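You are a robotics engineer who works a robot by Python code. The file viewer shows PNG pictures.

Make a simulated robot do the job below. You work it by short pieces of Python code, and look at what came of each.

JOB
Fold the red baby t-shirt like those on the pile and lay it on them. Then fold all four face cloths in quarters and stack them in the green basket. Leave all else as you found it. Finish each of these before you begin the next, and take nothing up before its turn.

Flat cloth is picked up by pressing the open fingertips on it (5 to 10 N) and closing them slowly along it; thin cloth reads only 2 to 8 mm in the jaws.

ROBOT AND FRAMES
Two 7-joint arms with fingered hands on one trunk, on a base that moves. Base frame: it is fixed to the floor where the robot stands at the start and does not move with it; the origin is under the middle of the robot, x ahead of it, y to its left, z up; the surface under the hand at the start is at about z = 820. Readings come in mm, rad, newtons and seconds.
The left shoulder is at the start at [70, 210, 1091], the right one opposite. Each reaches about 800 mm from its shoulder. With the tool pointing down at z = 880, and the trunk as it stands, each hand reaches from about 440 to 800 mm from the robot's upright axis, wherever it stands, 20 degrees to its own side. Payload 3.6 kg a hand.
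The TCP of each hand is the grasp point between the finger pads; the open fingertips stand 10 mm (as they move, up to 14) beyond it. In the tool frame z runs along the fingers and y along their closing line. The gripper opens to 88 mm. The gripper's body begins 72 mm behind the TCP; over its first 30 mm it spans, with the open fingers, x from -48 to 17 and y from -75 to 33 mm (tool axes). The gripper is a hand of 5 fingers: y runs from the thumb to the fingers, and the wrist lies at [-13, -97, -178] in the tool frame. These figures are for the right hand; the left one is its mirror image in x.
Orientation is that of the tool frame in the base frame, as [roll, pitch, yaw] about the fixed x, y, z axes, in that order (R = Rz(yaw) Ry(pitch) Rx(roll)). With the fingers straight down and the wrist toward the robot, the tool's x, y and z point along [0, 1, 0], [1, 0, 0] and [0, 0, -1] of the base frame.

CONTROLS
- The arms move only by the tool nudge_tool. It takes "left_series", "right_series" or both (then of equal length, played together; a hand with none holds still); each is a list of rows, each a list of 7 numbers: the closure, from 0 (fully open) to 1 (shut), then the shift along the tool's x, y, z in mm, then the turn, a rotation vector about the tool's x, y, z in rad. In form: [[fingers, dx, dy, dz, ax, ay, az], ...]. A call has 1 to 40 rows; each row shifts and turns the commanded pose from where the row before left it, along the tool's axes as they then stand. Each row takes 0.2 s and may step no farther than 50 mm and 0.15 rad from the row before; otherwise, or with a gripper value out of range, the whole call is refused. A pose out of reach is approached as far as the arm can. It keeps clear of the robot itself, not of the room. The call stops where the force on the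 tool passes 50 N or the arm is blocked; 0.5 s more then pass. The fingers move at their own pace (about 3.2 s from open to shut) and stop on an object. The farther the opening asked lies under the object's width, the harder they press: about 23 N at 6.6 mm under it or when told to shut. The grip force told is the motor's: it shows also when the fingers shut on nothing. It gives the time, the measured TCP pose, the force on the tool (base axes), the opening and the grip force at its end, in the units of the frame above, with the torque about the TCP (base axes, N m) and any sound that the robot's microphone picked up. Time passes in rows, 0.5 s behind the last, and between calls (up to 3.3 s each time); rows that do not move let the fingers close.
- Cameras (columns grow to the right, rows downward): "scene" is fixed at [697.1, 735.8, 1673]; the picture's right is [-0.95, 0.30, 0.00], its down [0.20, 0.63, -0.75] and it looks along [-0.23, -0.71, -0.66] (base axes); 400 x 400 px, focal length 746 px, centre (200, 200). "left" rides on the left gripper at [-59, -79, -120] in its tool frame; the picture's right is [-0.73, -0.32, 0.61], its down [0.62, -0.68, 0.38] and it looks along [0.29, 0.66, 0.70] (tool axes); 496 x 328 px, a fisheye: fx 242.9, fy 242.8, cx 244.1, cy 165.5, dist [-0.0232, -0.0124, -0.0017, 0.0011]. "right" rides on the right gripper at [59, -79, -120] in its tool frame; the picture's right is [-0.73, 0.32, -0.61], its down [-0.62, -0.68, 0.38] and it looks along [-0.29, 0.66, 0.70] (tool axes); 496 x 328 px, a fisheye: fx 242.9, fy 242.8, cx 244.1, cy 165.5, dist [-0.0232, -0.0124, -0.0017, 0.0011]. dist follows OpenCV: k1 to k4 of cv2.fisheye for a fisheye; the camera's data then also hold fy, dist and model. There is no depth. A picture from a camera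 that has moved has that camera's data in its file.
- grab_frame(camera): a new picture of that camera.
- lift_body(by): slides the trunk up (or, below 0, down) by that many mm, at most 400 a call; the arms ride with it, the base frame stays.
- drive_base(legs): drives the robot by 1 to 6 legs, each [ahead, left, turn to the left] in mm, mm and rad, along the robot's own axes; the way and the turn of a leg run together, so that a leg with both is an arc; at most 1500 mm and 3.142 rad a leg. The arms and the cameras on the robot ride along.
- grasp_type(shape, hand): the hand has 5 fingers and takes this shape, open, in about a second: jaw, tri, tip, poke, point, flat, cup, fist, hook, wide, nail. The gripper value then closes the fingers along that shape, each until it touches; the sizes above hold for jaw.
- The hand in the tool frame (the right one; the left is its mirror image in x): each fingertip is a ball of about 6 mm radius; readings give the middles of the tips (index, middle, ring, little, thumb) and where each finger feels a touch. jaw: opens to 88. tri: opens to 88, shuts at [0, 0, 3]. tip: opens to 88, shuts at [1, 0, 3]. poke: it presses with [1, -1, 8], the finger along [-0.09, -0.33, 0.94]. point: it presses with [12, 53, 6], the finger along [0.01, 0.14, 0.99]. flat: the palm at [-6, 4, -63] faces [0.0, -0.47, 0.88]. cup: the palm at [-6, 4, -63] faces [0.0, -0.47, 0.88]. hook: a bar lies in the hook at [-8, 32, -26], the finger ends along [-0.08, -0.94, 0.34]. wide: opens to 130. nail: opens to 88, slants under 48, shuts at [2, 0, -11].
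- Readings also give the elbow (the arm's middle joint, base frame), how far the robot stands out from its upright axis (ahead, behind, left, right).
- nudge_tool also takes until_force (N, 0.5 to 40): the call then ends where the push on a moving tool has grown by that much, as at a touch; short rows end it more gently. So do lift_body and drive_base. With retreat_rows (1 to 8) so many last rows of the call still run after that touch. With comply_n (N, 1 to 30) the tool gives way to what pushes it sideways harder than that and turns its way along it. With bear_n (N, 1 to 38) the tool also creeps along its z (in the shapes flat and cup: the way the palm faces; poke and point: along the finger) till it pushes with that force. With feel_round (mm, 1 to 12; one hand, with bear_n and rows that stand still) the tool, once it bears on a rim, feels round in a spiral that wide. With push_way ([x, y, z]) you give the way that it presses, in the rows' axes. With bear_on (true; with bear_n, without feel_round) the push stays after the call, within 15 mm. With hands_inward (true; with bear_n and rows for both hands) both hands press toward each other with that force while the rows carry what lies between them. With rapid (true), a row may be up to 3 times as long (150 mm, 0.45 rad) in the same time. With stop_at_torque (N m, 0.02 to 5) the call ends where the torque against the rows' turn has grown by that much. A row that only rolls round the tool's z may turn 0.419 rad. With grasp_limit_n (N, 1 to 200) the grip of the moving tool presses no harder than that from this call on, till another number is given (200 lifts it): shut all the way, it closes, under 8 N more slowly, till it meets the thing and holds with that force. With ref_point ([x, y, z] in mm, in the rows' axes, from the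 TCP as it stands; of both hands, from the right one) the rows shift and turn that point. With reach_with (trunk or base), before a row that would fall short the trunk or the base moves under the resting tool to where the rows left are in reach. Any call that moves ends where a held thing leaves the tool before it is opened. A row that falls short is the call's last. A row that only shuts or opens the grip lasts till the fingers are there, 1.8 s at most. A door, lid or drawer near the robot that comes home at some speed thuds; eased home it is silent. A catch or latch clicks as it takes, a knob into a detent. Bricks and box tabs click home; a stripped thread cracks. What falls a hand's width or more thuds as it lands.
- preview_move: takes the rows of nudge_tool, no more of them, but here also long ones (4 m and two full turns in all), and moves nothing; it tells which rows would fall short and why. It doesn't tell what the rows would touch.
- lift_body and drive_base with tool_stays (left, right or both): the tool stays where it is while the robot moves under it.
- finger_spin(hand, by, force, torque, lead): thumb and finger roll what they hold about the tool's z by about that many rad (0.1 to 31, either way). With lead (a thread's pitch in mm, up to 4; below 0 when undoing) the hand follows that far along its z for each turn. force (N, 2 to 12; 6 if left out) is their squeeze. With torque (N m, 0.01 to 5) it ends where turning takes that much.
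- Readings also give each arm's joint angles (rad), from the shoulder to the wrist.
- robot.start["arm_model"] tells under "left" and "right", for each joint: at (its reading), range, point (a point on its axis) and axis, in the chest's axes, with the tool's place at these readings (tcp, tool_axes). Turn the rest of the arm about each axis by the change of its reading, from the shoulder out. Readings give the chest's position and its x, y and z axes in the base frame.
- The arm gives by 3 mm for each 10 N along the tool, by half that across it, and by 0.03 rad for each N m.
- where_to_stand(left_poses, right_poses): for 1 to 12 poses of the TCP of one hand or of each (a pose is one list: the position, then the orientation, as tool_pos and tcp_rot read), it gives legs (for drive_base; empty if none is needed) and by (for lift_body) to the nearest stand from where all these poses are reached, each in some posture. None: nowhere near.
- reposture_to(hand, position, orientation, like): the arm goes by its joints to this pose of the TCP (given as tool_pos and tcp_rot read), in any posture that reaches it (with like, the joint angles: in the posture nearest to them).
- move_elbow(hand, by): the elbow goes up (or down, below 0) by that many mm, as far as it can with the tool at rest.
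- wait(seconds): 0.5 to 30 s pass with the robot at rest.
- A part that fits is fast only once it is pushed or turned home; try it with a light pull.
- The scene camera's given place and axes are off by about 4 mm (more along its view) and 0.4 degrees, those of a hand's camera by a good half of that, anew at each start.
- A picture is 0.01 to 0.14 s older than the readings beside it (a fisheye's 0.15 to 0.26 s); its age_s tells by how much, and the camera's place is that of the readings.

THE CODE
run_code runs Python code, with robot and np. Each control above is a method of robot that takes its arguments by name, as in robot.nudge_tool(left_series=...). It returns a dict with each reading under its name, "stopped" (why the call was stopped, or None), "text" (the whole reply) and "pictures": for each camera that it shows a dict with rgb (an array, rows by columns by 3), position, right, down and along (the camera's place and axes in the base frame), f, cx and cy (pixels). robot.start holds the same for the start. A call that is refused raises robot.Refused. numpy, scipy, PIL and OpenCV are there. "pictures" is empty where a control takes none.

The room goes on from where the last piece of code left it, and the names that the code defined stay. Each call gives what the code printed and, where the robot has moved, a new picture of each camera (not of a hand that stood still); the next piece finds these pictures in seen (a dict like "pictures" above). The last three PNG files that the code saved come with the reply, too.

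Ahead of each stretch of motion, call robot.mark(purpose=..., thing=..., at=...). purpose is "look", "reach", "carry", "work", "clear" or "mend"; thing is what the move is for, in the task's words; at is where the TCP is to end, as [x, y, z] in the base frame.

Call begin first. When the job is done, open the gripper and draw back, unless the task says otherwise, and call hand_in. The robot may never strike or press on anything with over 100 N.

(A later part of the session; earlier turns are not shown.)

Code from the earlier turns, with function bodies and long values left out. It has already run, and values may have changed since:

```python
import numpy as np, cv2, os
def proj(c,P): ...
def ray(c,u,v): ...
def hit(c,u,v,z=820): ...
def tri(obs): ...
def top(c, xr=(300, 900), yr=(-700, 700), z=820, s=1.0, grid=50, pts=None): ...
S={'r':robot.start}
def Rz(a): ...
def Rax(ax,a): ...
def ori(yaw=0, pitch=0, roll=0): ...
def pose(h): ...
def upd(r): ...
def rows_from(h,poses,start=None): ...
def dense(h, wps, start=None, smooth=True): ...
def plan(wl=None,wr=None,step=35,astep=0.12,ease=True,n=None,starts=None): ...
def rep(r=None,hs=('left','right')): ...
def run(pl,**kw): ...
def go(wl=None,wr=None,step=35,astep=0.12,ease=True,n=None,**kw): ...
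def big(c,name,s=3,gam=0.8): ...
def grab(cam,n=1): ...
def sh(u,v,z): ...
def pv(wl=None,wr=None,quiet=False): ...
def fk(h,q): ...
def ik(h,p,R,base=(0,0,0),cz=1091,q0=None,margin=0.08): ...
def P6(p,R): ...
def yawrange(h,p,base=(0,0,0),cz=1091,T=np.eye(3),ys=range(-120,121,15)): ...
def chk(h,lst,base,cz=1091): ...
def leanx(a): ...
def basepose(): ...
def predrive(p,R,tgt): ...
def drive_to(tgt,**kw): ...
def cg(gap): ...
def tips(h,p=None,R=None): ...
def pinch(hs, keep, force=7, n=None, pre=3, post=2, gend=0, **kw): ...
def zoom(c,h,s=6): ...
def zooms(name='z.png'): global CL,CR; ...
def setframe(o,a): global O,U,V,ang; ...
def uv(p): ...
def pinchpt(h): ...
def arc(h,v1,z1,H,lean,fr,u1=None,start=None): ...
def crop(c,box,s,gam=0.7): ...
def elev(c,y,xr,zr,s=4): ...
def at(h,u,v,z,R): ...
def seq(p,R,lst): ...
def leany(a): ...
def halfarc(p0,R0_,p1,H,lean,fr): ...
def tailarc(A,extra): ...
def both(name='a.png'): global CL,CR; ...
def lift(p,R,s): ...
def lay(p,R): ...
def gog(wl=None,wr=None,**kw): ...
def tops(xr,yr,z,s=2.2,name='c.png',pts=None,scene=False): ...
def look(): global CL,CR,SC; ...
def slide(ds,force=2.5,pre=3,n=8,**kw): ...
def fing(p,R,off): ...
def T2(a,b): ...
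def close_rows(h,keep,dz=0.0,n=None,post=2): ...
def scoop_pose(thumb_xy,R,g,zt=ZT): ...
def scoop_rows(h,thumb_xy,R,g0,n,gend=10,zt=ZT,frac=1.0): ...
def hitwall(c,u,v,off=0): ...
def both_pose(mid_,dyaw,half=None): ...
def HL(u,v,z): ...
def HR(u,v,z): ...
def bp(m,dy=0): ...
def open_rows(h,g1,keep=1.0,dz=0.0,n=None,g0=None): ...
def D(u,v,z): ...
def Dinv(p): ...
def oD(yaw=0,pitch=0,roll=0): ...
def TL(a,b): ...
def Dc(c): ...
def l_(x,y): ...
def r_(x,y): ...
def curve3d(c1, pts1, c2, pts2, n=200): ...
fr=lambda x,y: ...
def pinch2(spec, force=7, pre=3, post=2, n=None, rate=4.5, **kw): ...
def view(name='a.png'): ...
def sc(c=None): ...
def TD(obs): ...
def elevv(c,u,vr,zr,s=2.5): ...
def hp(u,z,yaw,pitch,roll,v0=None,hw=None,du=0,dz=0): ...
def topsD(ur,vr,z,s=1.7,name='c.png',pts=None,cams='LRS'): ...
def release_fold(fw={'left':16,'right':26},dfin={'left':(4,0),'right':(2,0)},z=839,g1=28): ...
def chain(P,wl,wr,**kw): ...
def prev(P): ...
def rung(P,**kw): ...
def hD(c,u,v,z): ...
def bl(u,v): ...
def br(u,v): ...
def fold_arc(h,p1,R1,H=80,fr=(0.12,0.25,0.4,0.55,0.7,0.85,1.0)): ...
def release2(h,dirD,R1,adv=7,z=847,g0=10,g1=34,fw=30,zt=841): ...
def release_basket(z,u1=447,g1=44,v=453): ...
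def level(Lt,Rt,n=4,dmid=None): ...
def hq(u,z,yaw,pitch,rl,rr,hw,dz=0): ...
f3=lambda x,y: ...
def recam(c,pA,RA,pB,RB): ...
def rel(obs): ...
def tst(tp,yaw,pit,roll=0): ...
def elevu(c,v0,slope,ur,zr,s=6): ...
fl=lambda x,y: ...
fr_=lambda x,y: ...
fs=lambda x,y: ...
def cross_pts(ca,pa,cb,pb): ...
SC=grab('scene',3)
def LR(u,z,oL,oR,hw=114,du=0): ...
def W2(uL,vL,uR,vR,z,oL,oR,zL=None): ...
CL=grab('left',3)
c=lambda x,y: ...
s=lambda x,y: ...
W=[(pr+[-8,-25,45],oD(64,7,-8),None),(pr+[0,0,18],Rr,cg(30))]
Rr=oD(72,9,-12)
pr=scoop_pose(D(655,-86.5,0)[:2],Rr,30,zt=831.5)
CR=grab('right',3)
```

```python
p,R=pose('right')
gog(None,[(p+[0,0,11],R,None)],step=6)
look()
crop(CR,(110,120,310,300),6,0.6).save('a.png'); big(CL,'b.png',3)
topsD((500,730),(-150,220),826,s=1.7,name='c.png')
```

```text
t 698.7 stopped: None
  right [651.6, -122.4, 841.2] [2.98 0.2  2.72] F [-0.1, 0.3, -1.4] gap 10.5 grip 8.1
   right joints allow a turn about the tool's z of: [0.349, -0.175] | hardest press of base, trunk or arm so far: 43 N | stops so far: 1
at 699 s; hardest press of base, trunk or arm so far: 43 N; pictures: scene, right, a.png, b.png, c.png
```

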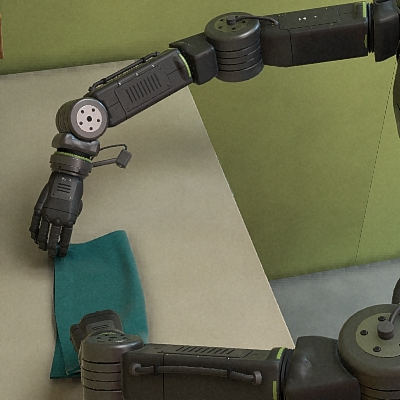

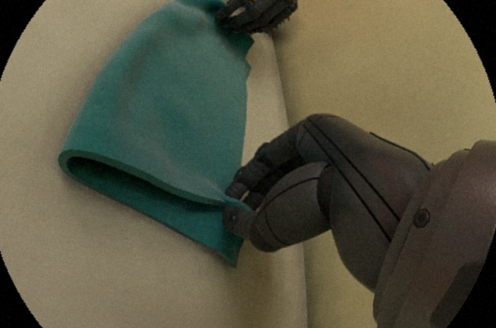

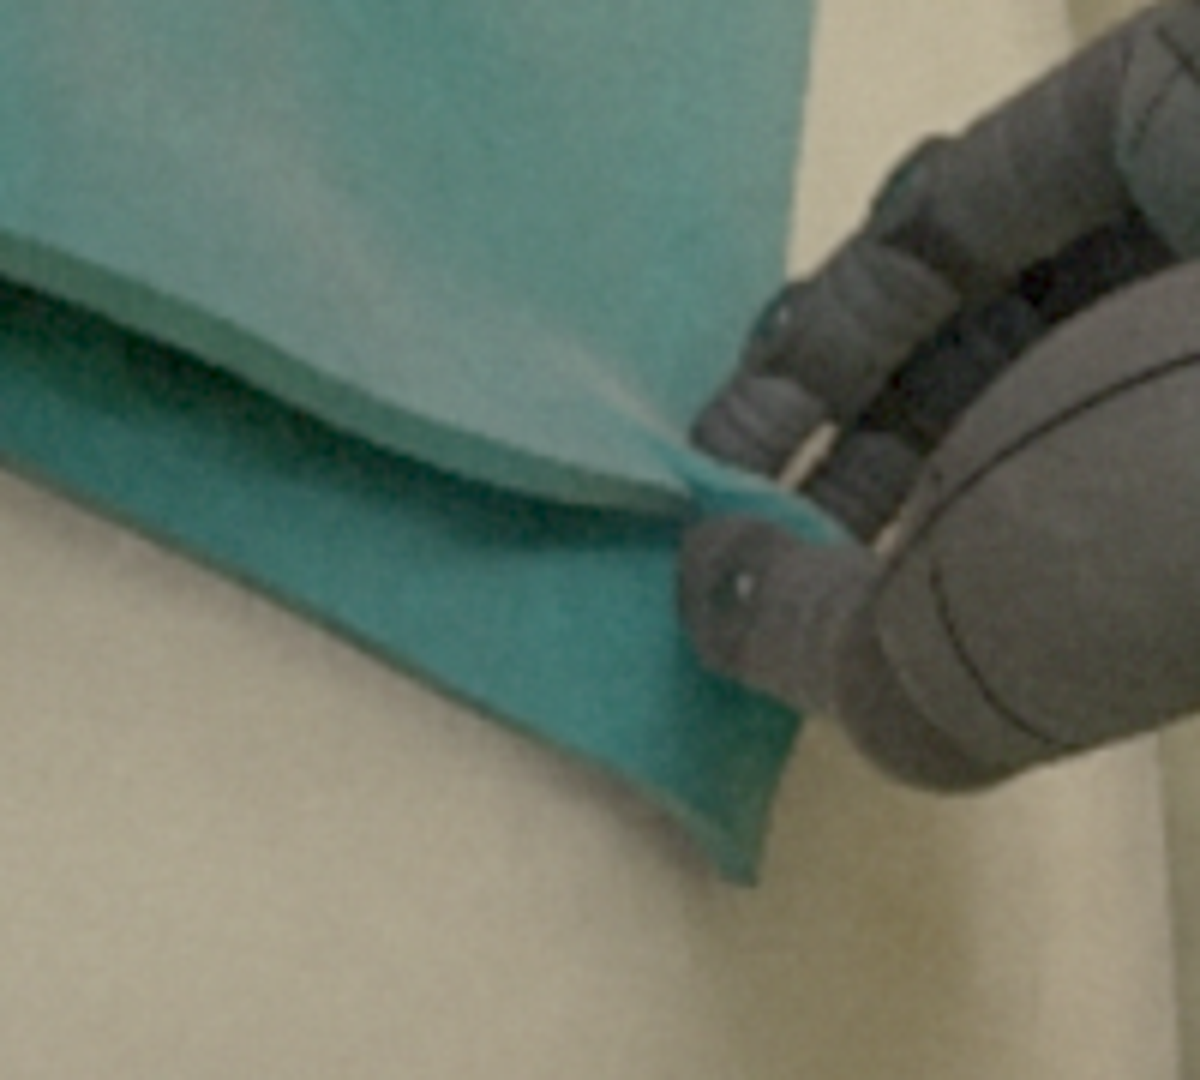

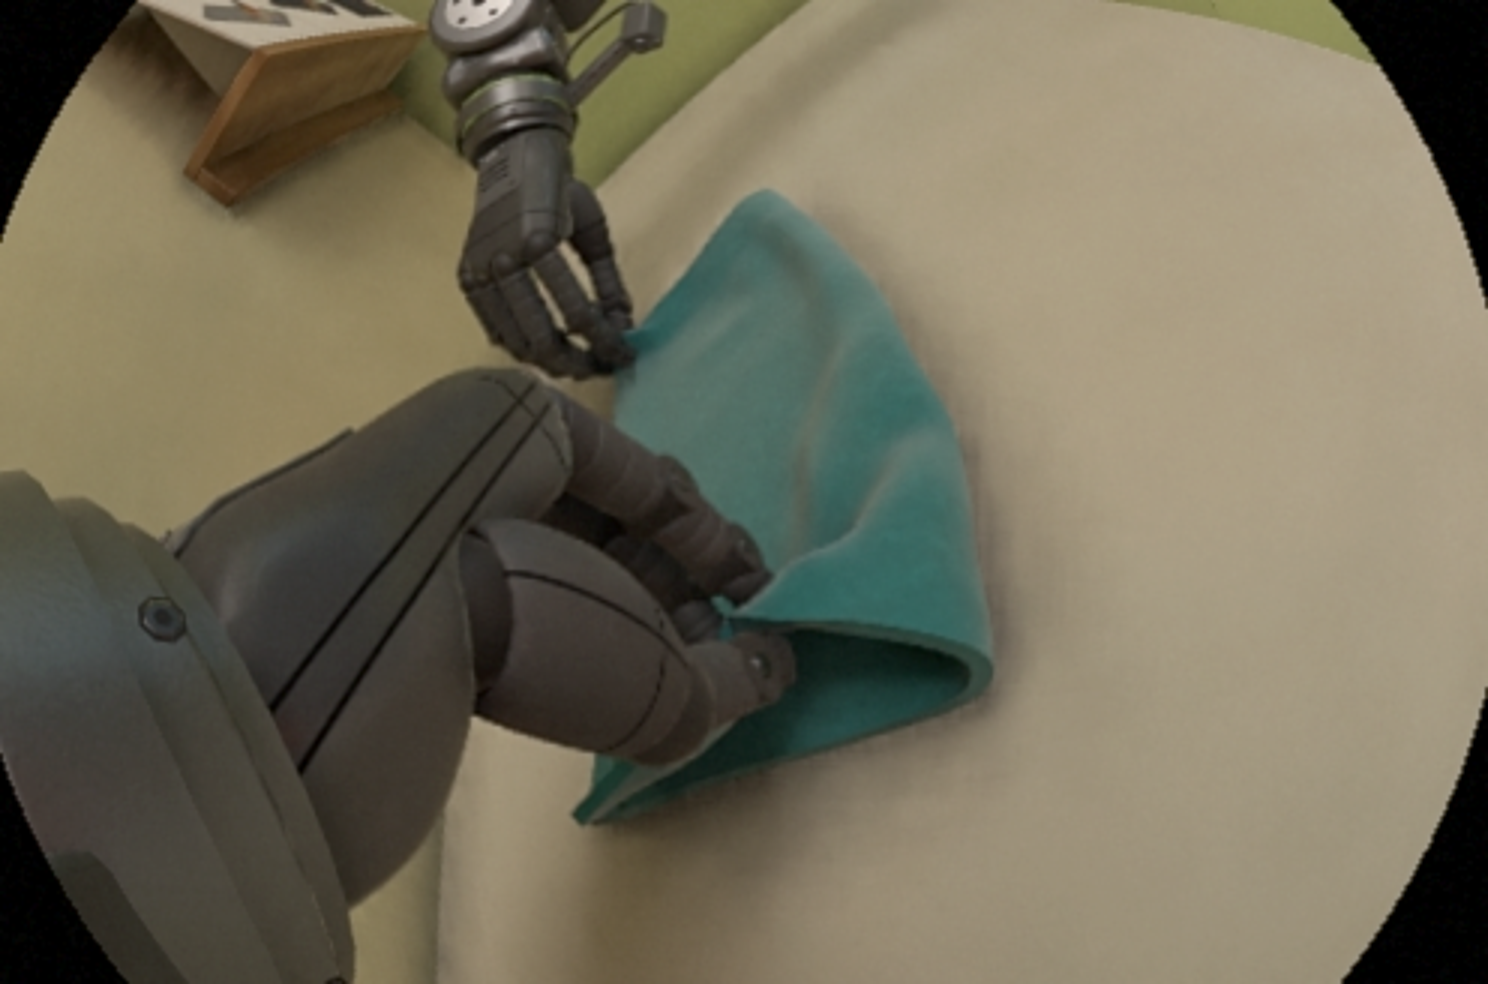

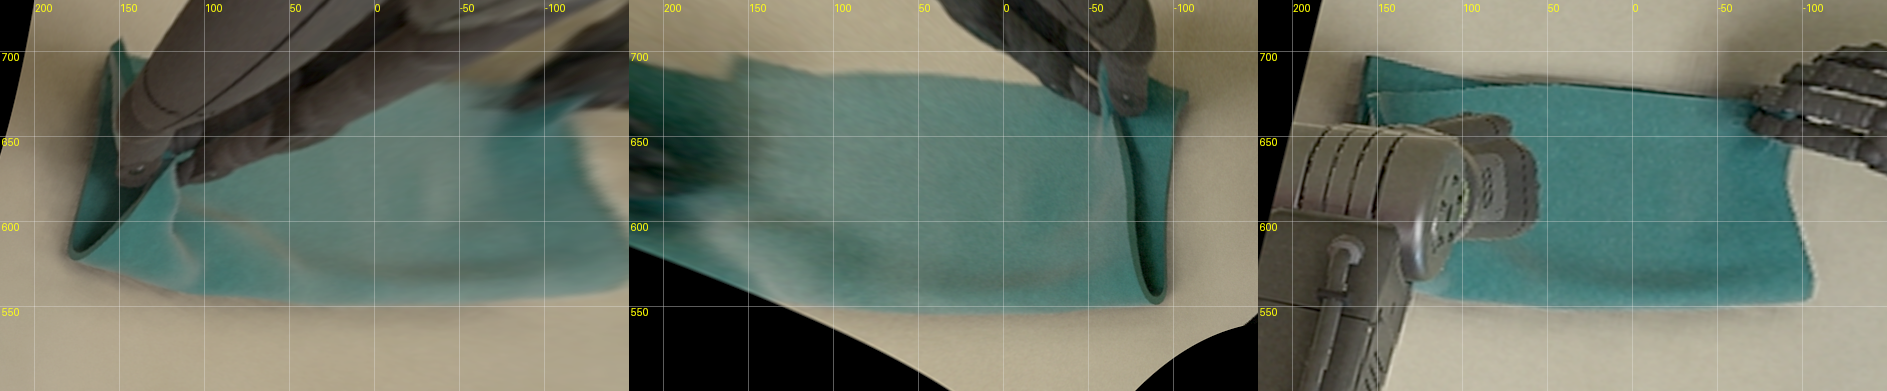

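```python
p,R=pose('right')
gog(None,[(p+D(0,-8,14),R,None)],step=8)
look()
crop(CR,(110,120,310,300),6,0.6).save('a.png'); crop(SC,(0,200,200,400),5,0.7).save('b.png')
topsD((500,730),(-150,220),824,s=1.7,name='c.png')
```

```text
t 699.9 stopped: None
  right [651.1, -129.6, 855.8] [2.98 0.2  2.72] F [-0.4, 0.2, -0.9] gap 10.4 grip 7.8
   right joints allow a turn about the tool's z of: [0.349, -0.175] | hardest press of base, trunk or arm so far: 43 N | stops so far: 1
at 700 s; hardest press of base, trunk or arm so far: 43 N; pictures: scene, right, a.png, b.png, c.png
```

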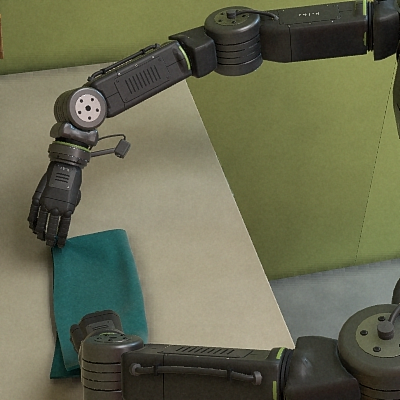

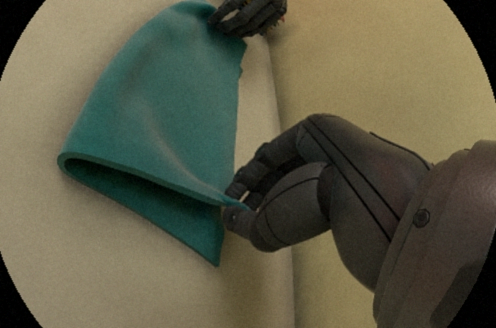

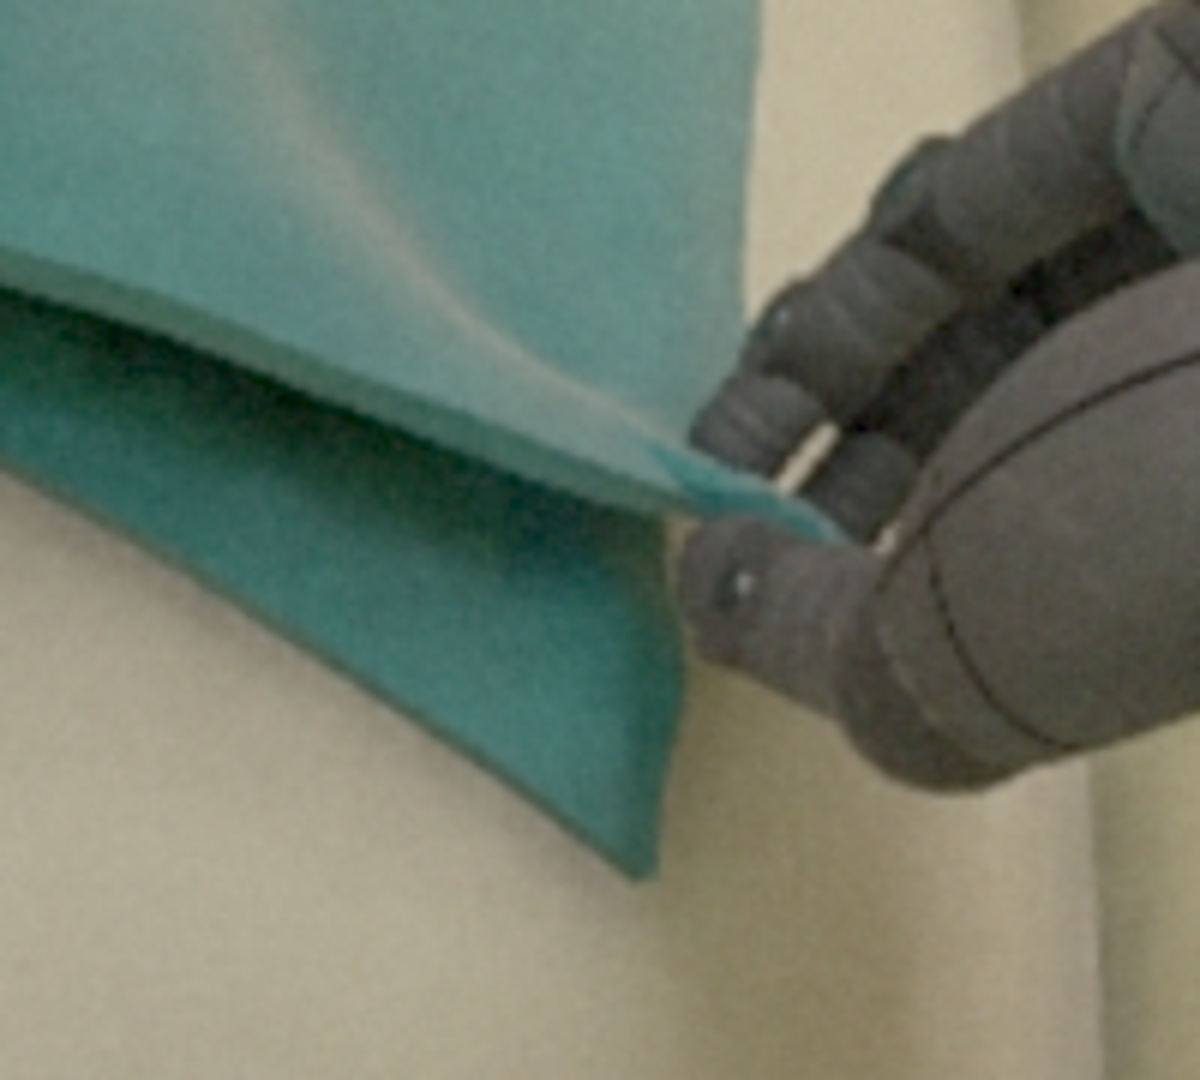

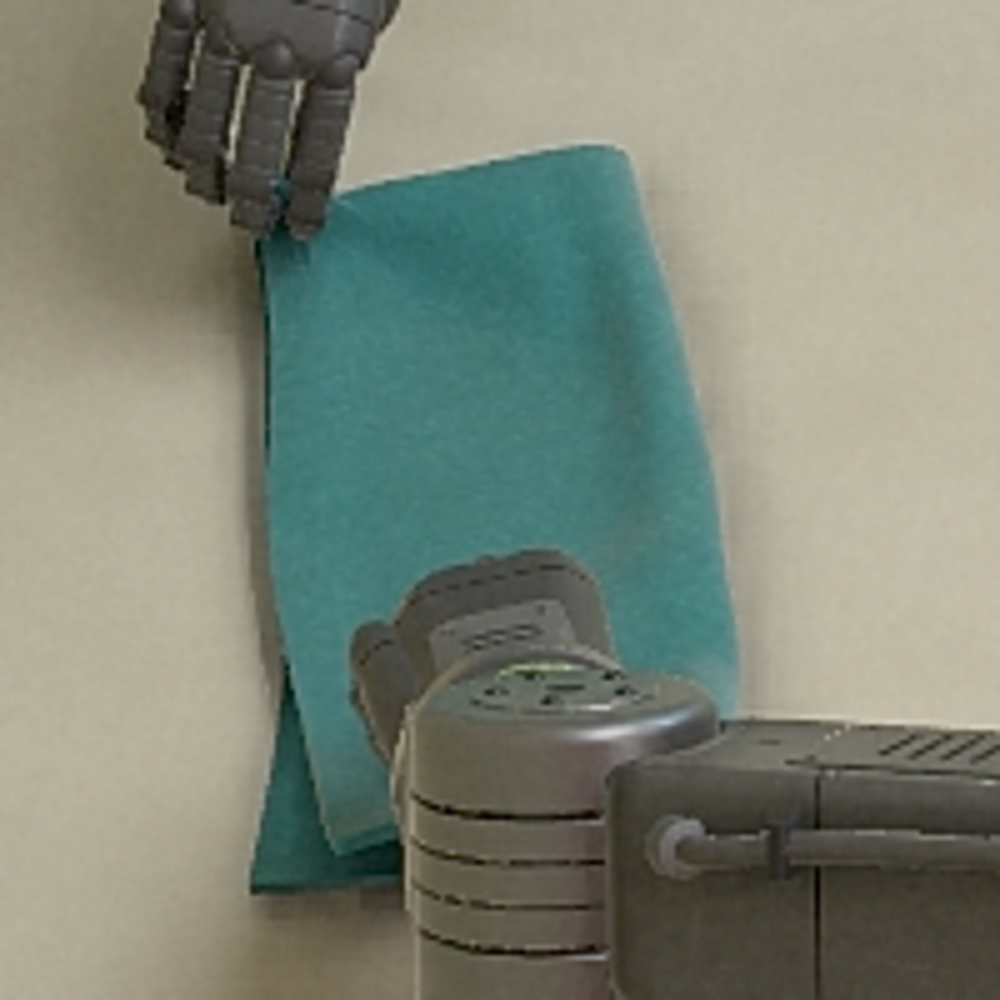

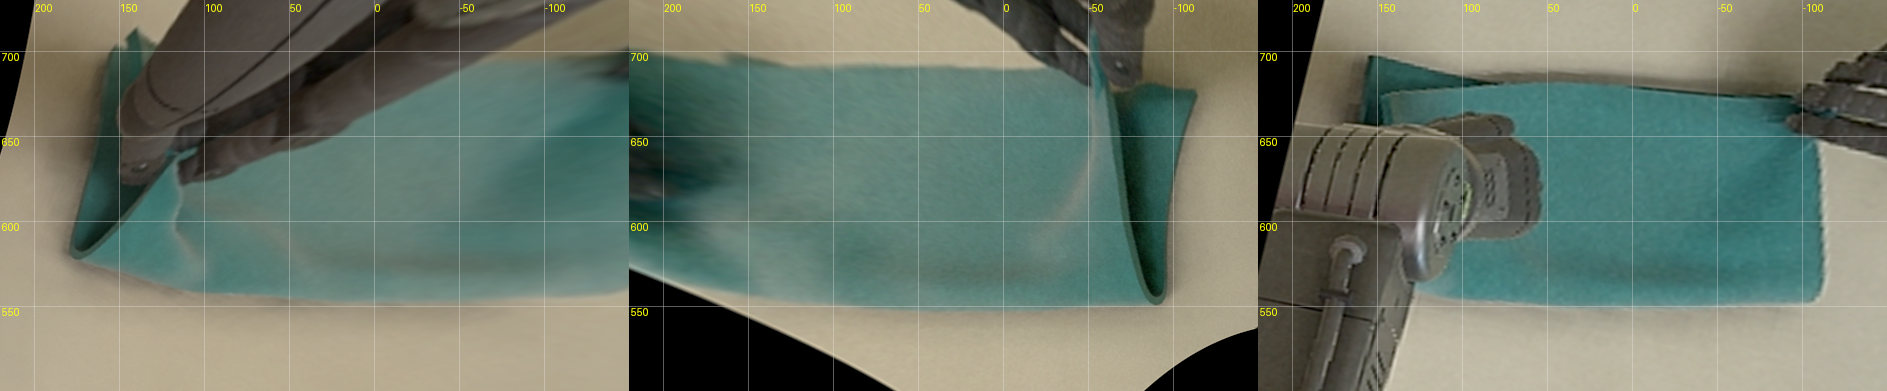

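```python
pl,Rl=pose('left'); pr,Rr=pose('right')
Rl2=oD(-97,11,0); Rr2=oD(76,8,-12)
ql=D(628,155,846); qr=D(658,-94,841)
P=plan([(ql,Rl2,None)],[(qr,Rr2,None)],step=7,astep=0.06)
def opn(q,R,g0,g1,n=6,k=0.8):
    yh=R[:,1].copy(); yh[2]=0; yh/=np.linalg.norm(yh); o=[]
    for i in range(1,n+1):
        g=g0+(g1-g0)*i/n; o.append((q-yh*(g-g0)/2*k+np.array([0,0,0.5*i]),R,cg(g)))
    return o
ol=opn(ql,Rl2,6,38); orr=opn(qr,Rr2,10,30)
ol+=[(ol[-1][0]+[0,1,6],Rl2,cg(42)),(ol[-1][0]+[0,1,20],Rl2,cg(42))]
orr+=[(orr[-1][0]+[0,-2,6],Rr2,cg(30)),(orr[-1][0]+[0,-5,20],Rr2,cg(30))]
P={'left':P['left']+ol,'right':P['right']+orr}
hov=scoop_pose(D(628,177,0)[:2],oD(-97,13),42,zt=827.5)+[0,0,40]
P=chain(P,[((ol[-1][0]+hov)/2,Rl2,None),(hov,oD(-97,12),cg(42))],[(D(640,-150,890),oD(60,7,-6),None),(D(600,-215,925),oD(40,6),None)],step=30)
robot.mark(purpose='mend',thing='square the upper layer of the teal face cloth',at=[float(x) for x in qr])
rung(P)
look(); big(CL,'a.png',3); crop(CR,(40,0,260,170),6,0.6).save('b.png')
topsD((500,730),(-150,220),826,s=1.7,name='c.png')
```

```text
t 704.9 stopped: None
  left [633.8, 107.8, 875.8] [ 2.94  0.   -0.19] F [0.0, 0.3, 1.4] gap 39.6 grip 0.1
  right [582.5, -256.9, 925.5] [3.04 0.   2.2 ] F [0.4, 0.7, -0.5] gap 27.4 grip 0.1
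   left joints allow a turn about the tool's z of: [0.175, -1.047] | right joints allow a turn about the tool's z of: [2.269, -0.873] | hardest press of base, trunk or arm so far: 43 N | stops so far: 1
at 705 s; hardest press of base, trunk or arm so far: 43 N; pictures: scene, right, left, a.png, b.png, c.png
```

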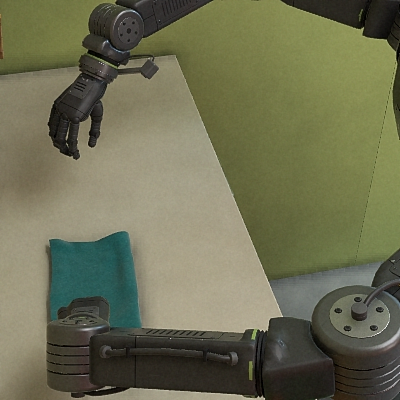

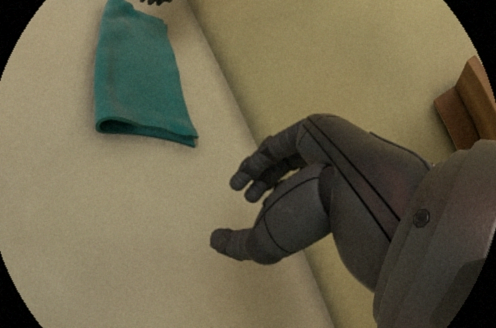

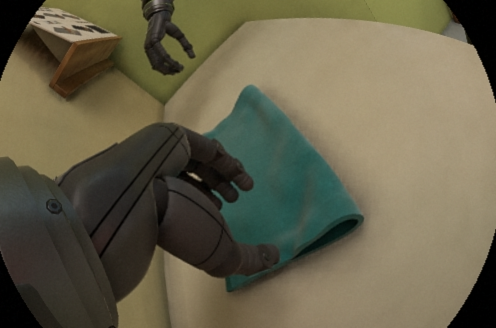

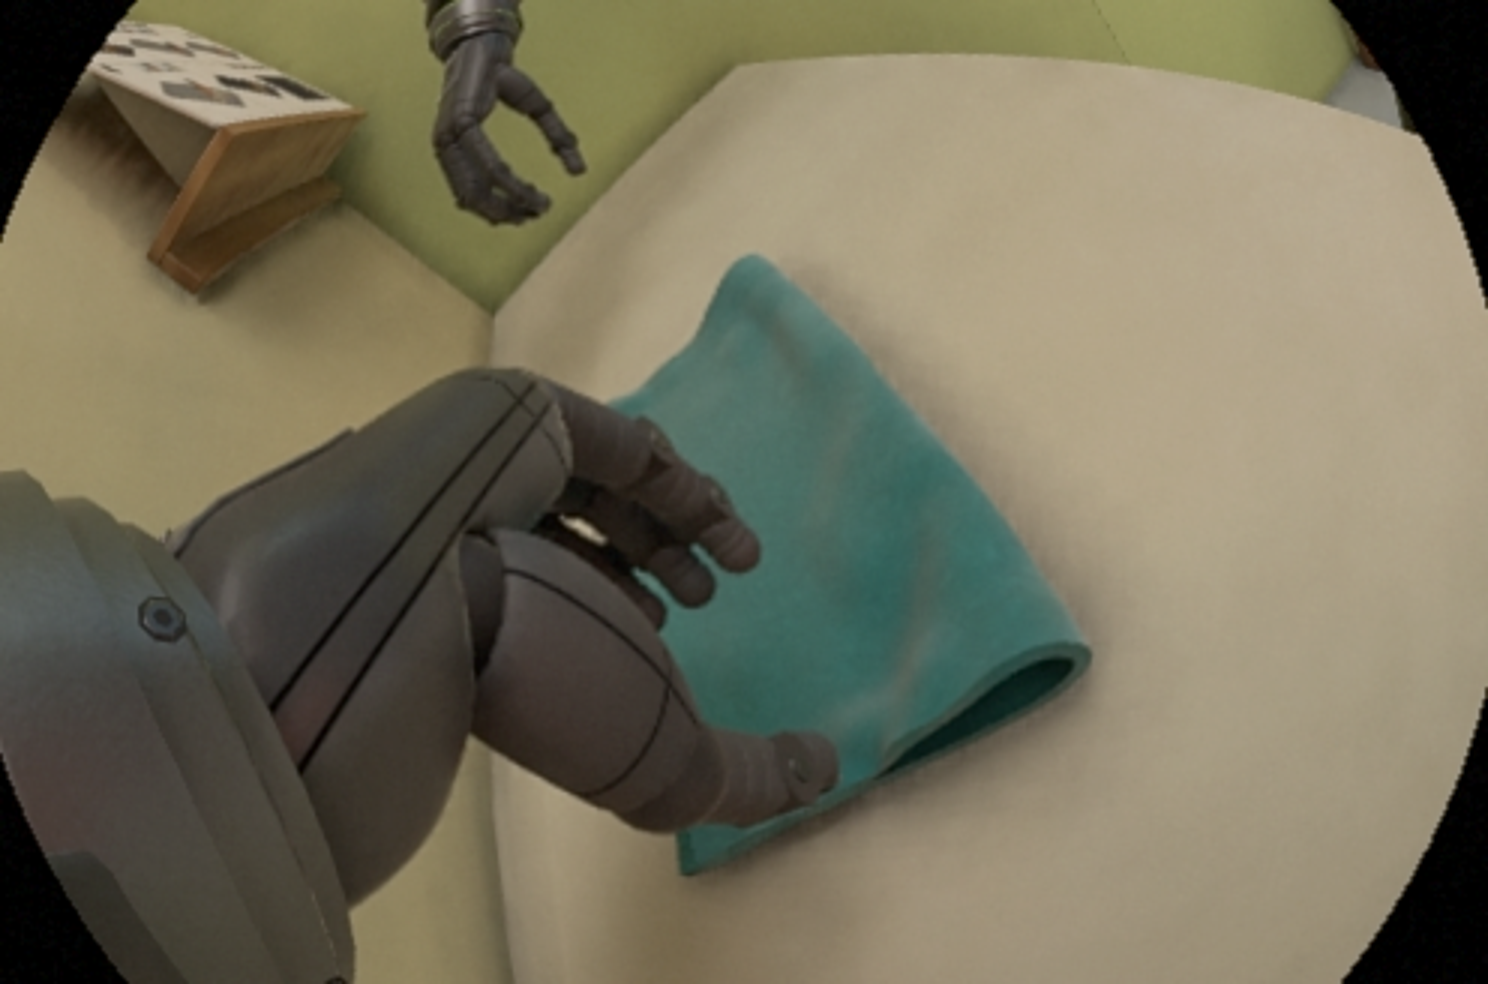

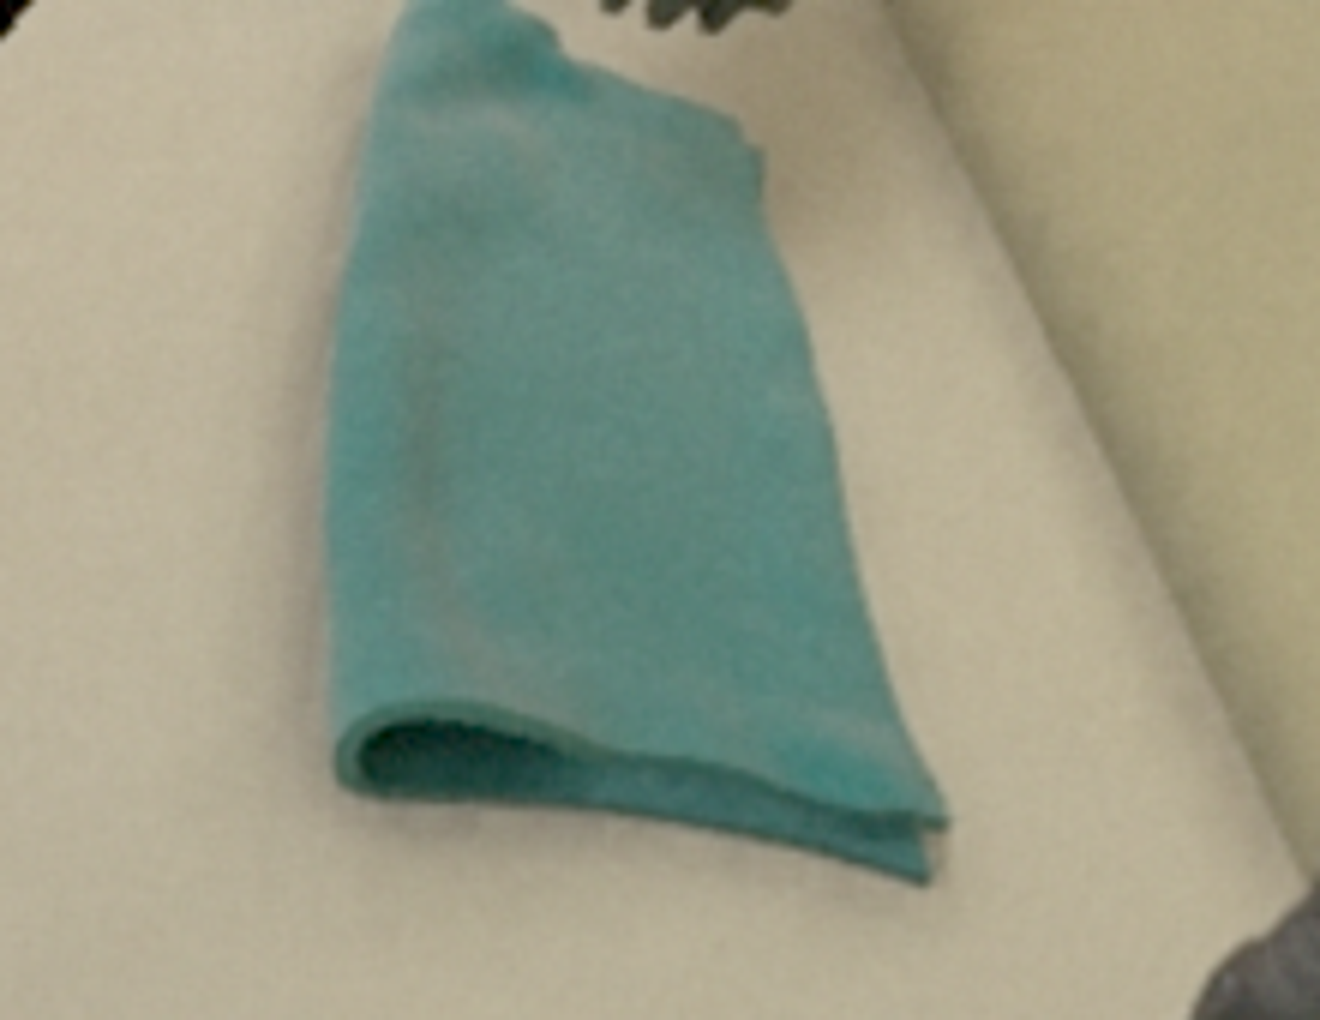

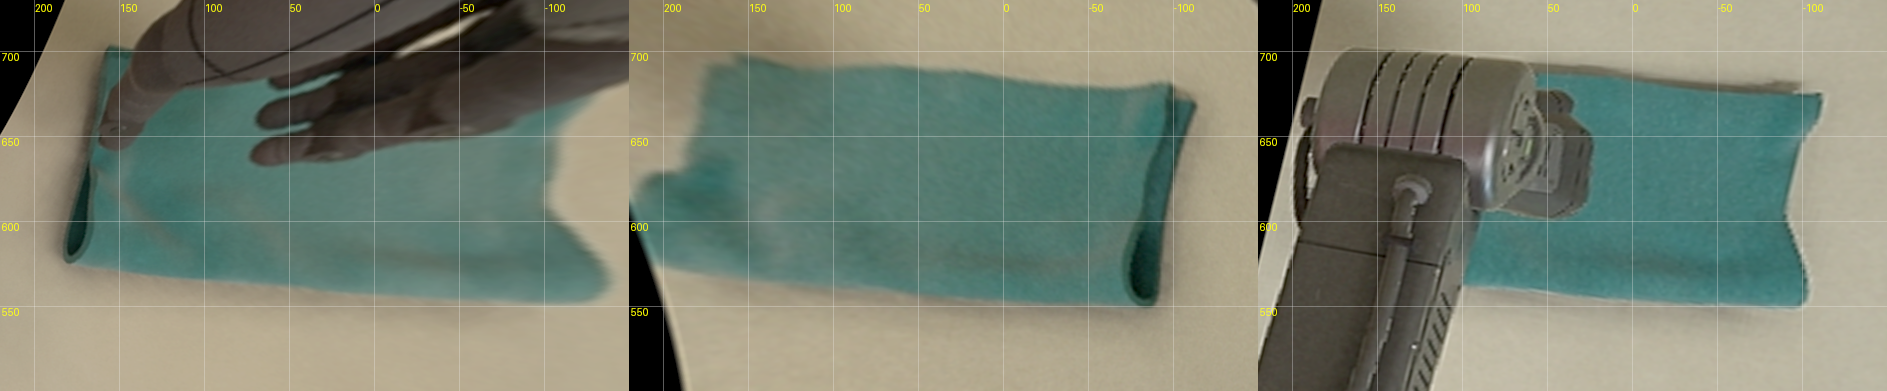

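```python
CL=grab('left',4)
topsD((560,715),(120,210),822,s=6,name='a.png',cams='L')
crop(CL,(215,190,385,310),8,0.5).save('b.png')
print(S['r']['left_fingertips'])
```

```text
[[-5.0, 26.2, 2.2], [9.6, 26.8, 3.0], [23.0, 26.7, -0.2], [35.7, 29.2, -9.6], [0.5, -26.4, 2.8]]
at 705 s; hardest press of base, trunk or arm so far: 43 N; pictures: a.png, b.png
```

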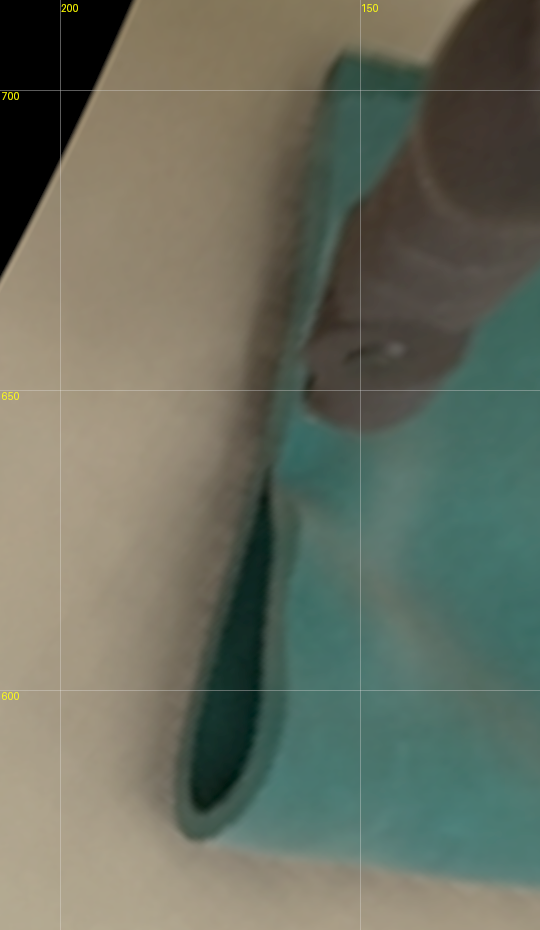

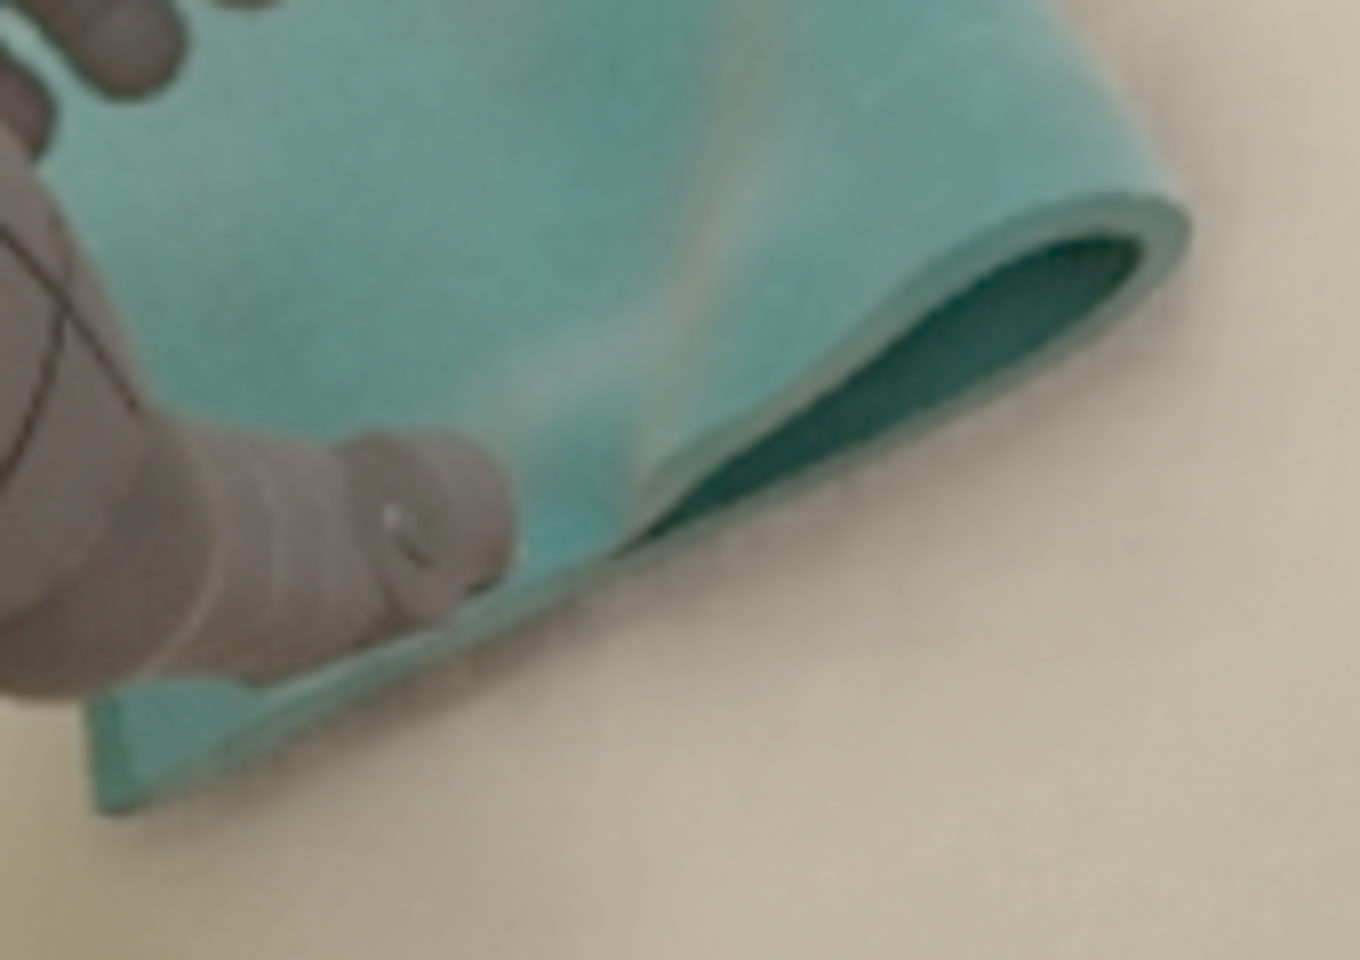

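```python
Rg=oD(-97,12); pg=scoop_pose(D(635,176,0)[:2],Rg,44,zt=828)
robot.mark(purpose='reach',thing='left end of the teal face cloth',at=[float(x) for x in pg])
gog([(pg+[0,0,14],Rg,cg(44)),(pg,Rg,cg(44))],None,step=16)
pinch2({'left':dict(keep=0.1)},force=7,pre=2,grasp_limit_n=13)
CL=grab('left',3); CR=grab('right',2)
crop(CL,(190,130,400,300),6,0.6).save('a.png'); crop(CR,(60,0,230,160),6,0.6).save('b.png')
```

```text
t 706.4 stopped: None
  left [640.0, 104.0, 836.6] [ 2.92 -0.   -0.19] F [0.2, -0.4, 4.3] gap 43.2 grip 0.0
   left_touch: [-, -, -, -, [-3.0, -32.2, 9.4]] | left joints allow a turn about the tool's z of: [0.175, -1.047] | hardest press of base, trunk or arm so far: 43 N | stops so far: 1
t 711.3 stopped: None
  left [640.2, 100.7, 832.2] [ 2.92 -0.   -0.19] F [0.1, -1.1, 8.2] gap 12.6 grip 13.1
   left_mean force: [0.42, -1.14, 8.24] | right_mean force: [0.2, 0.22, -0.95] | left joints allow a turn about the tool's z of: [0.175, -0.873] | hardest press of base, trunk or arm so far: 43 N | stops so far: 1
left [[-4.9, 12.6, 3.8], [9.8, 13.4, 3.3], [23.9, 8.9, -0.3], [35.4, 10.1, -9.3], [-1.9, -3.2, -0.1]]
at 711 s; hardest press of base, trunk or arm so far: 43 N; pictures: scene, left, a.png, b.png
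```

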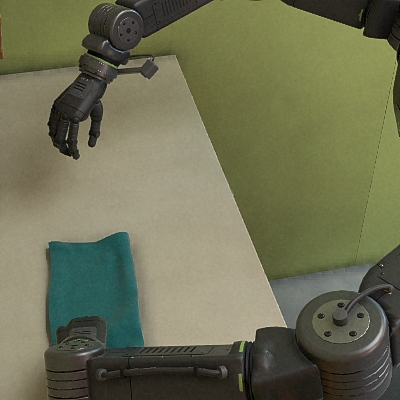

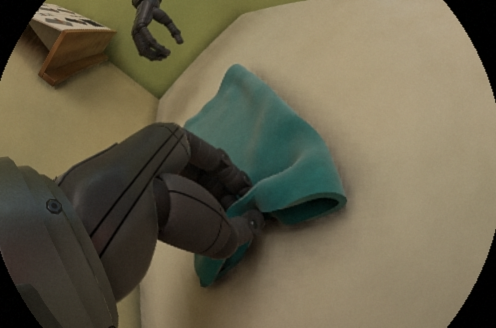

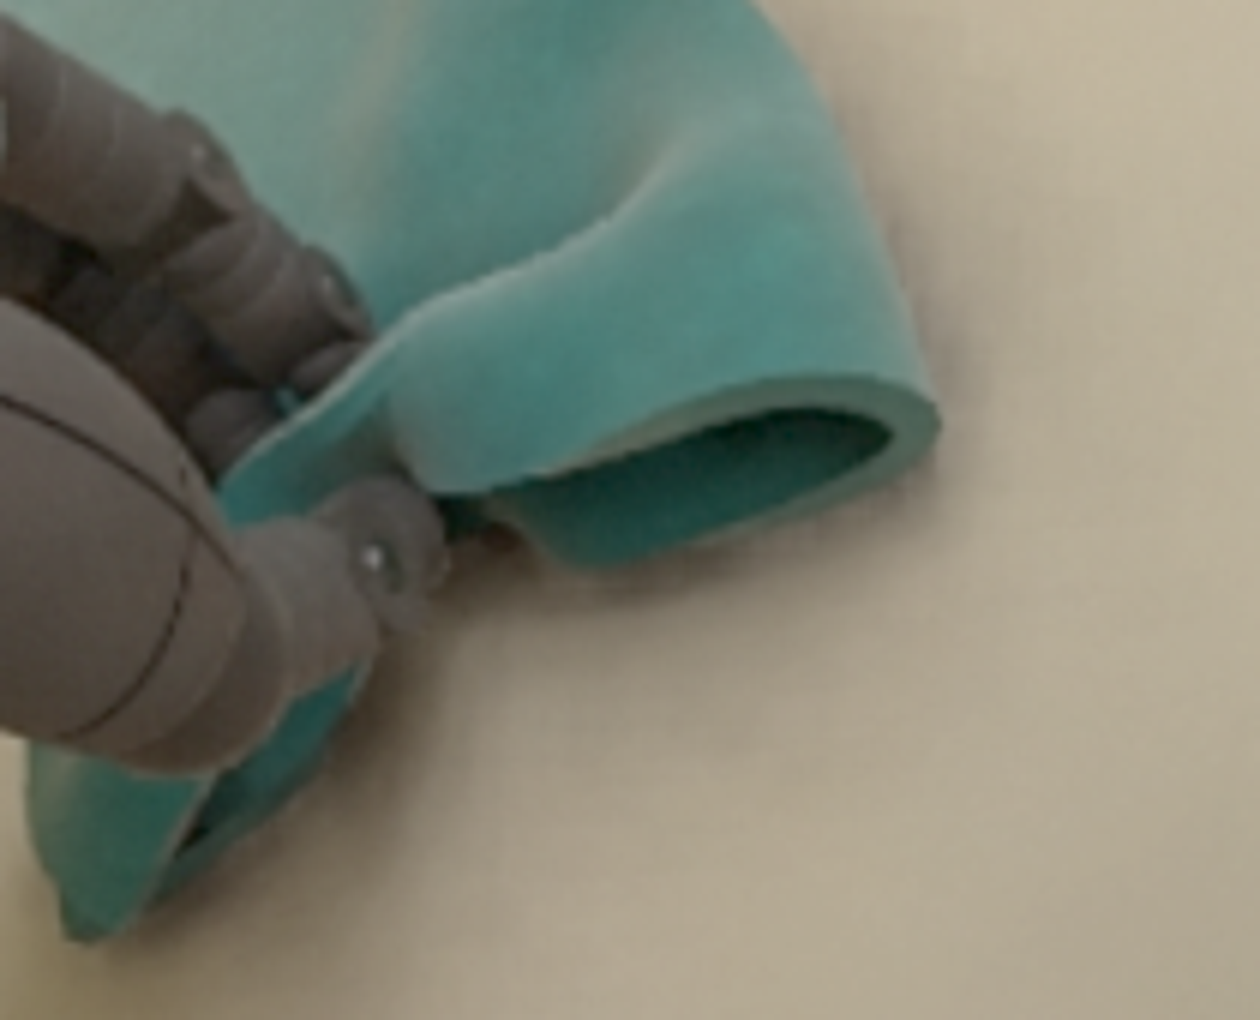

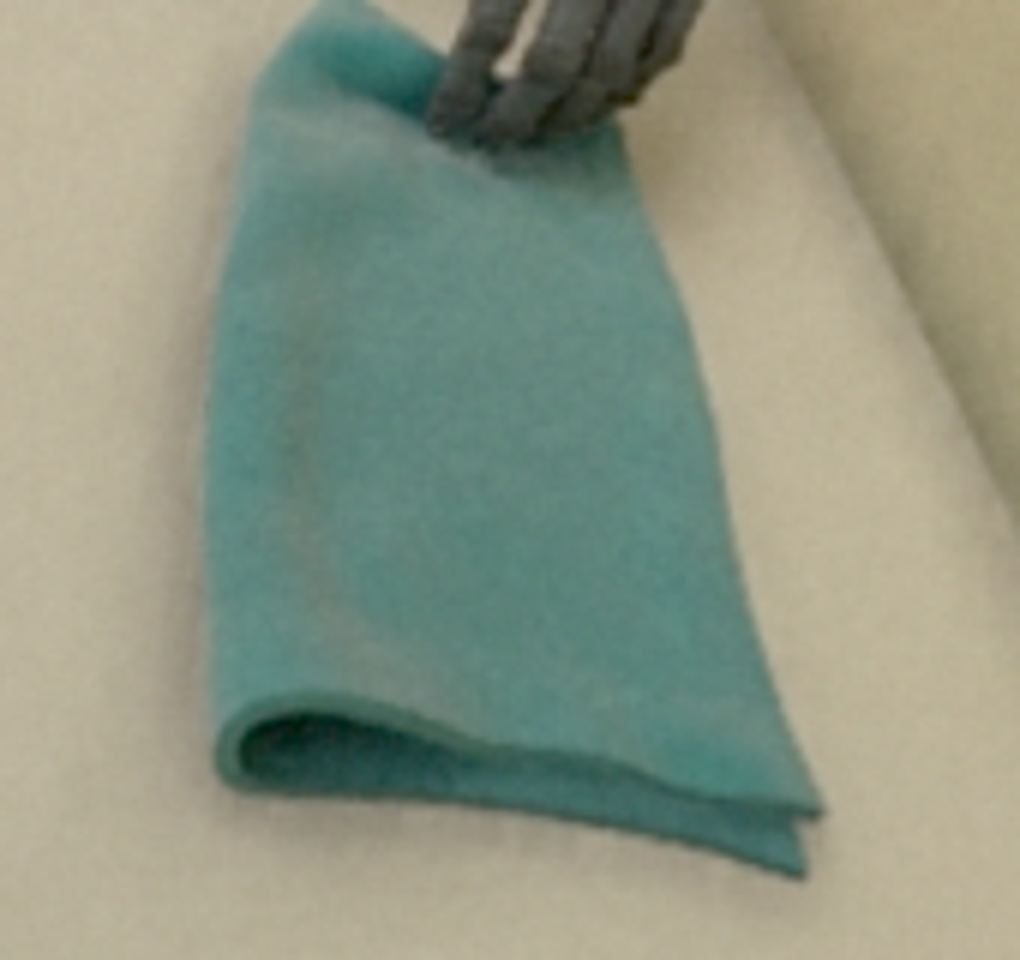

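```python
print(hD(CR,60+470/6,800/6,821), hD(CR,60+470/6,745/6,829), hD(CR,60+805/6,878/6,822), hD(CR,60+240/6,790/6,823))
ARC=fold_arc('left',D(611,-92+30,860),oD(-95,-8),H=76)
print([Dinv(a[0]).round(0) for a in ARC])
print(pv(ARC,None,quiet=True))
robot.mark(purpose='work',thing='second fold of the teal face cloth',at=[float(x) for x in ARC[-1][0]])
gog(ARC[:2],None,step=14)
look()
crop(CL,(170,130,400,328),5,0.6).save('a.png'); crop(SC,(0,200,200,400),5,0.7).save('b.png')
```

```text
[601.8 -89.5 821. ] [600.4 -82.5 829. ] [ 673.3 -109.9  822. ] [555.2 -87.5 823. ]
[array([630., 133., 862.]), array([628., 108., 891.]), array([624.,  70., 915.]), array([620.,  27., 923.]), array([616., -13., 915.]), array([613., -45., 892.]), array([611., -62., 860.])]
every row is in reach
t 713.4 stopped: None
  left [633.0, 64.2, 888.4] [ 3.02  0.   -0.18] F [0.1, -0.1, 0.9] gap 10.0 grip 13.3
   left joints allow a turn about the tool's z of: [0.175, -1.047] | hardest press of base, trunk or arm so far: 43 N | stops so far: 1
at 713 s; hardest press of base, trunk or arm so far: 43 N; pictures: scene, left, a.png, b.png
```

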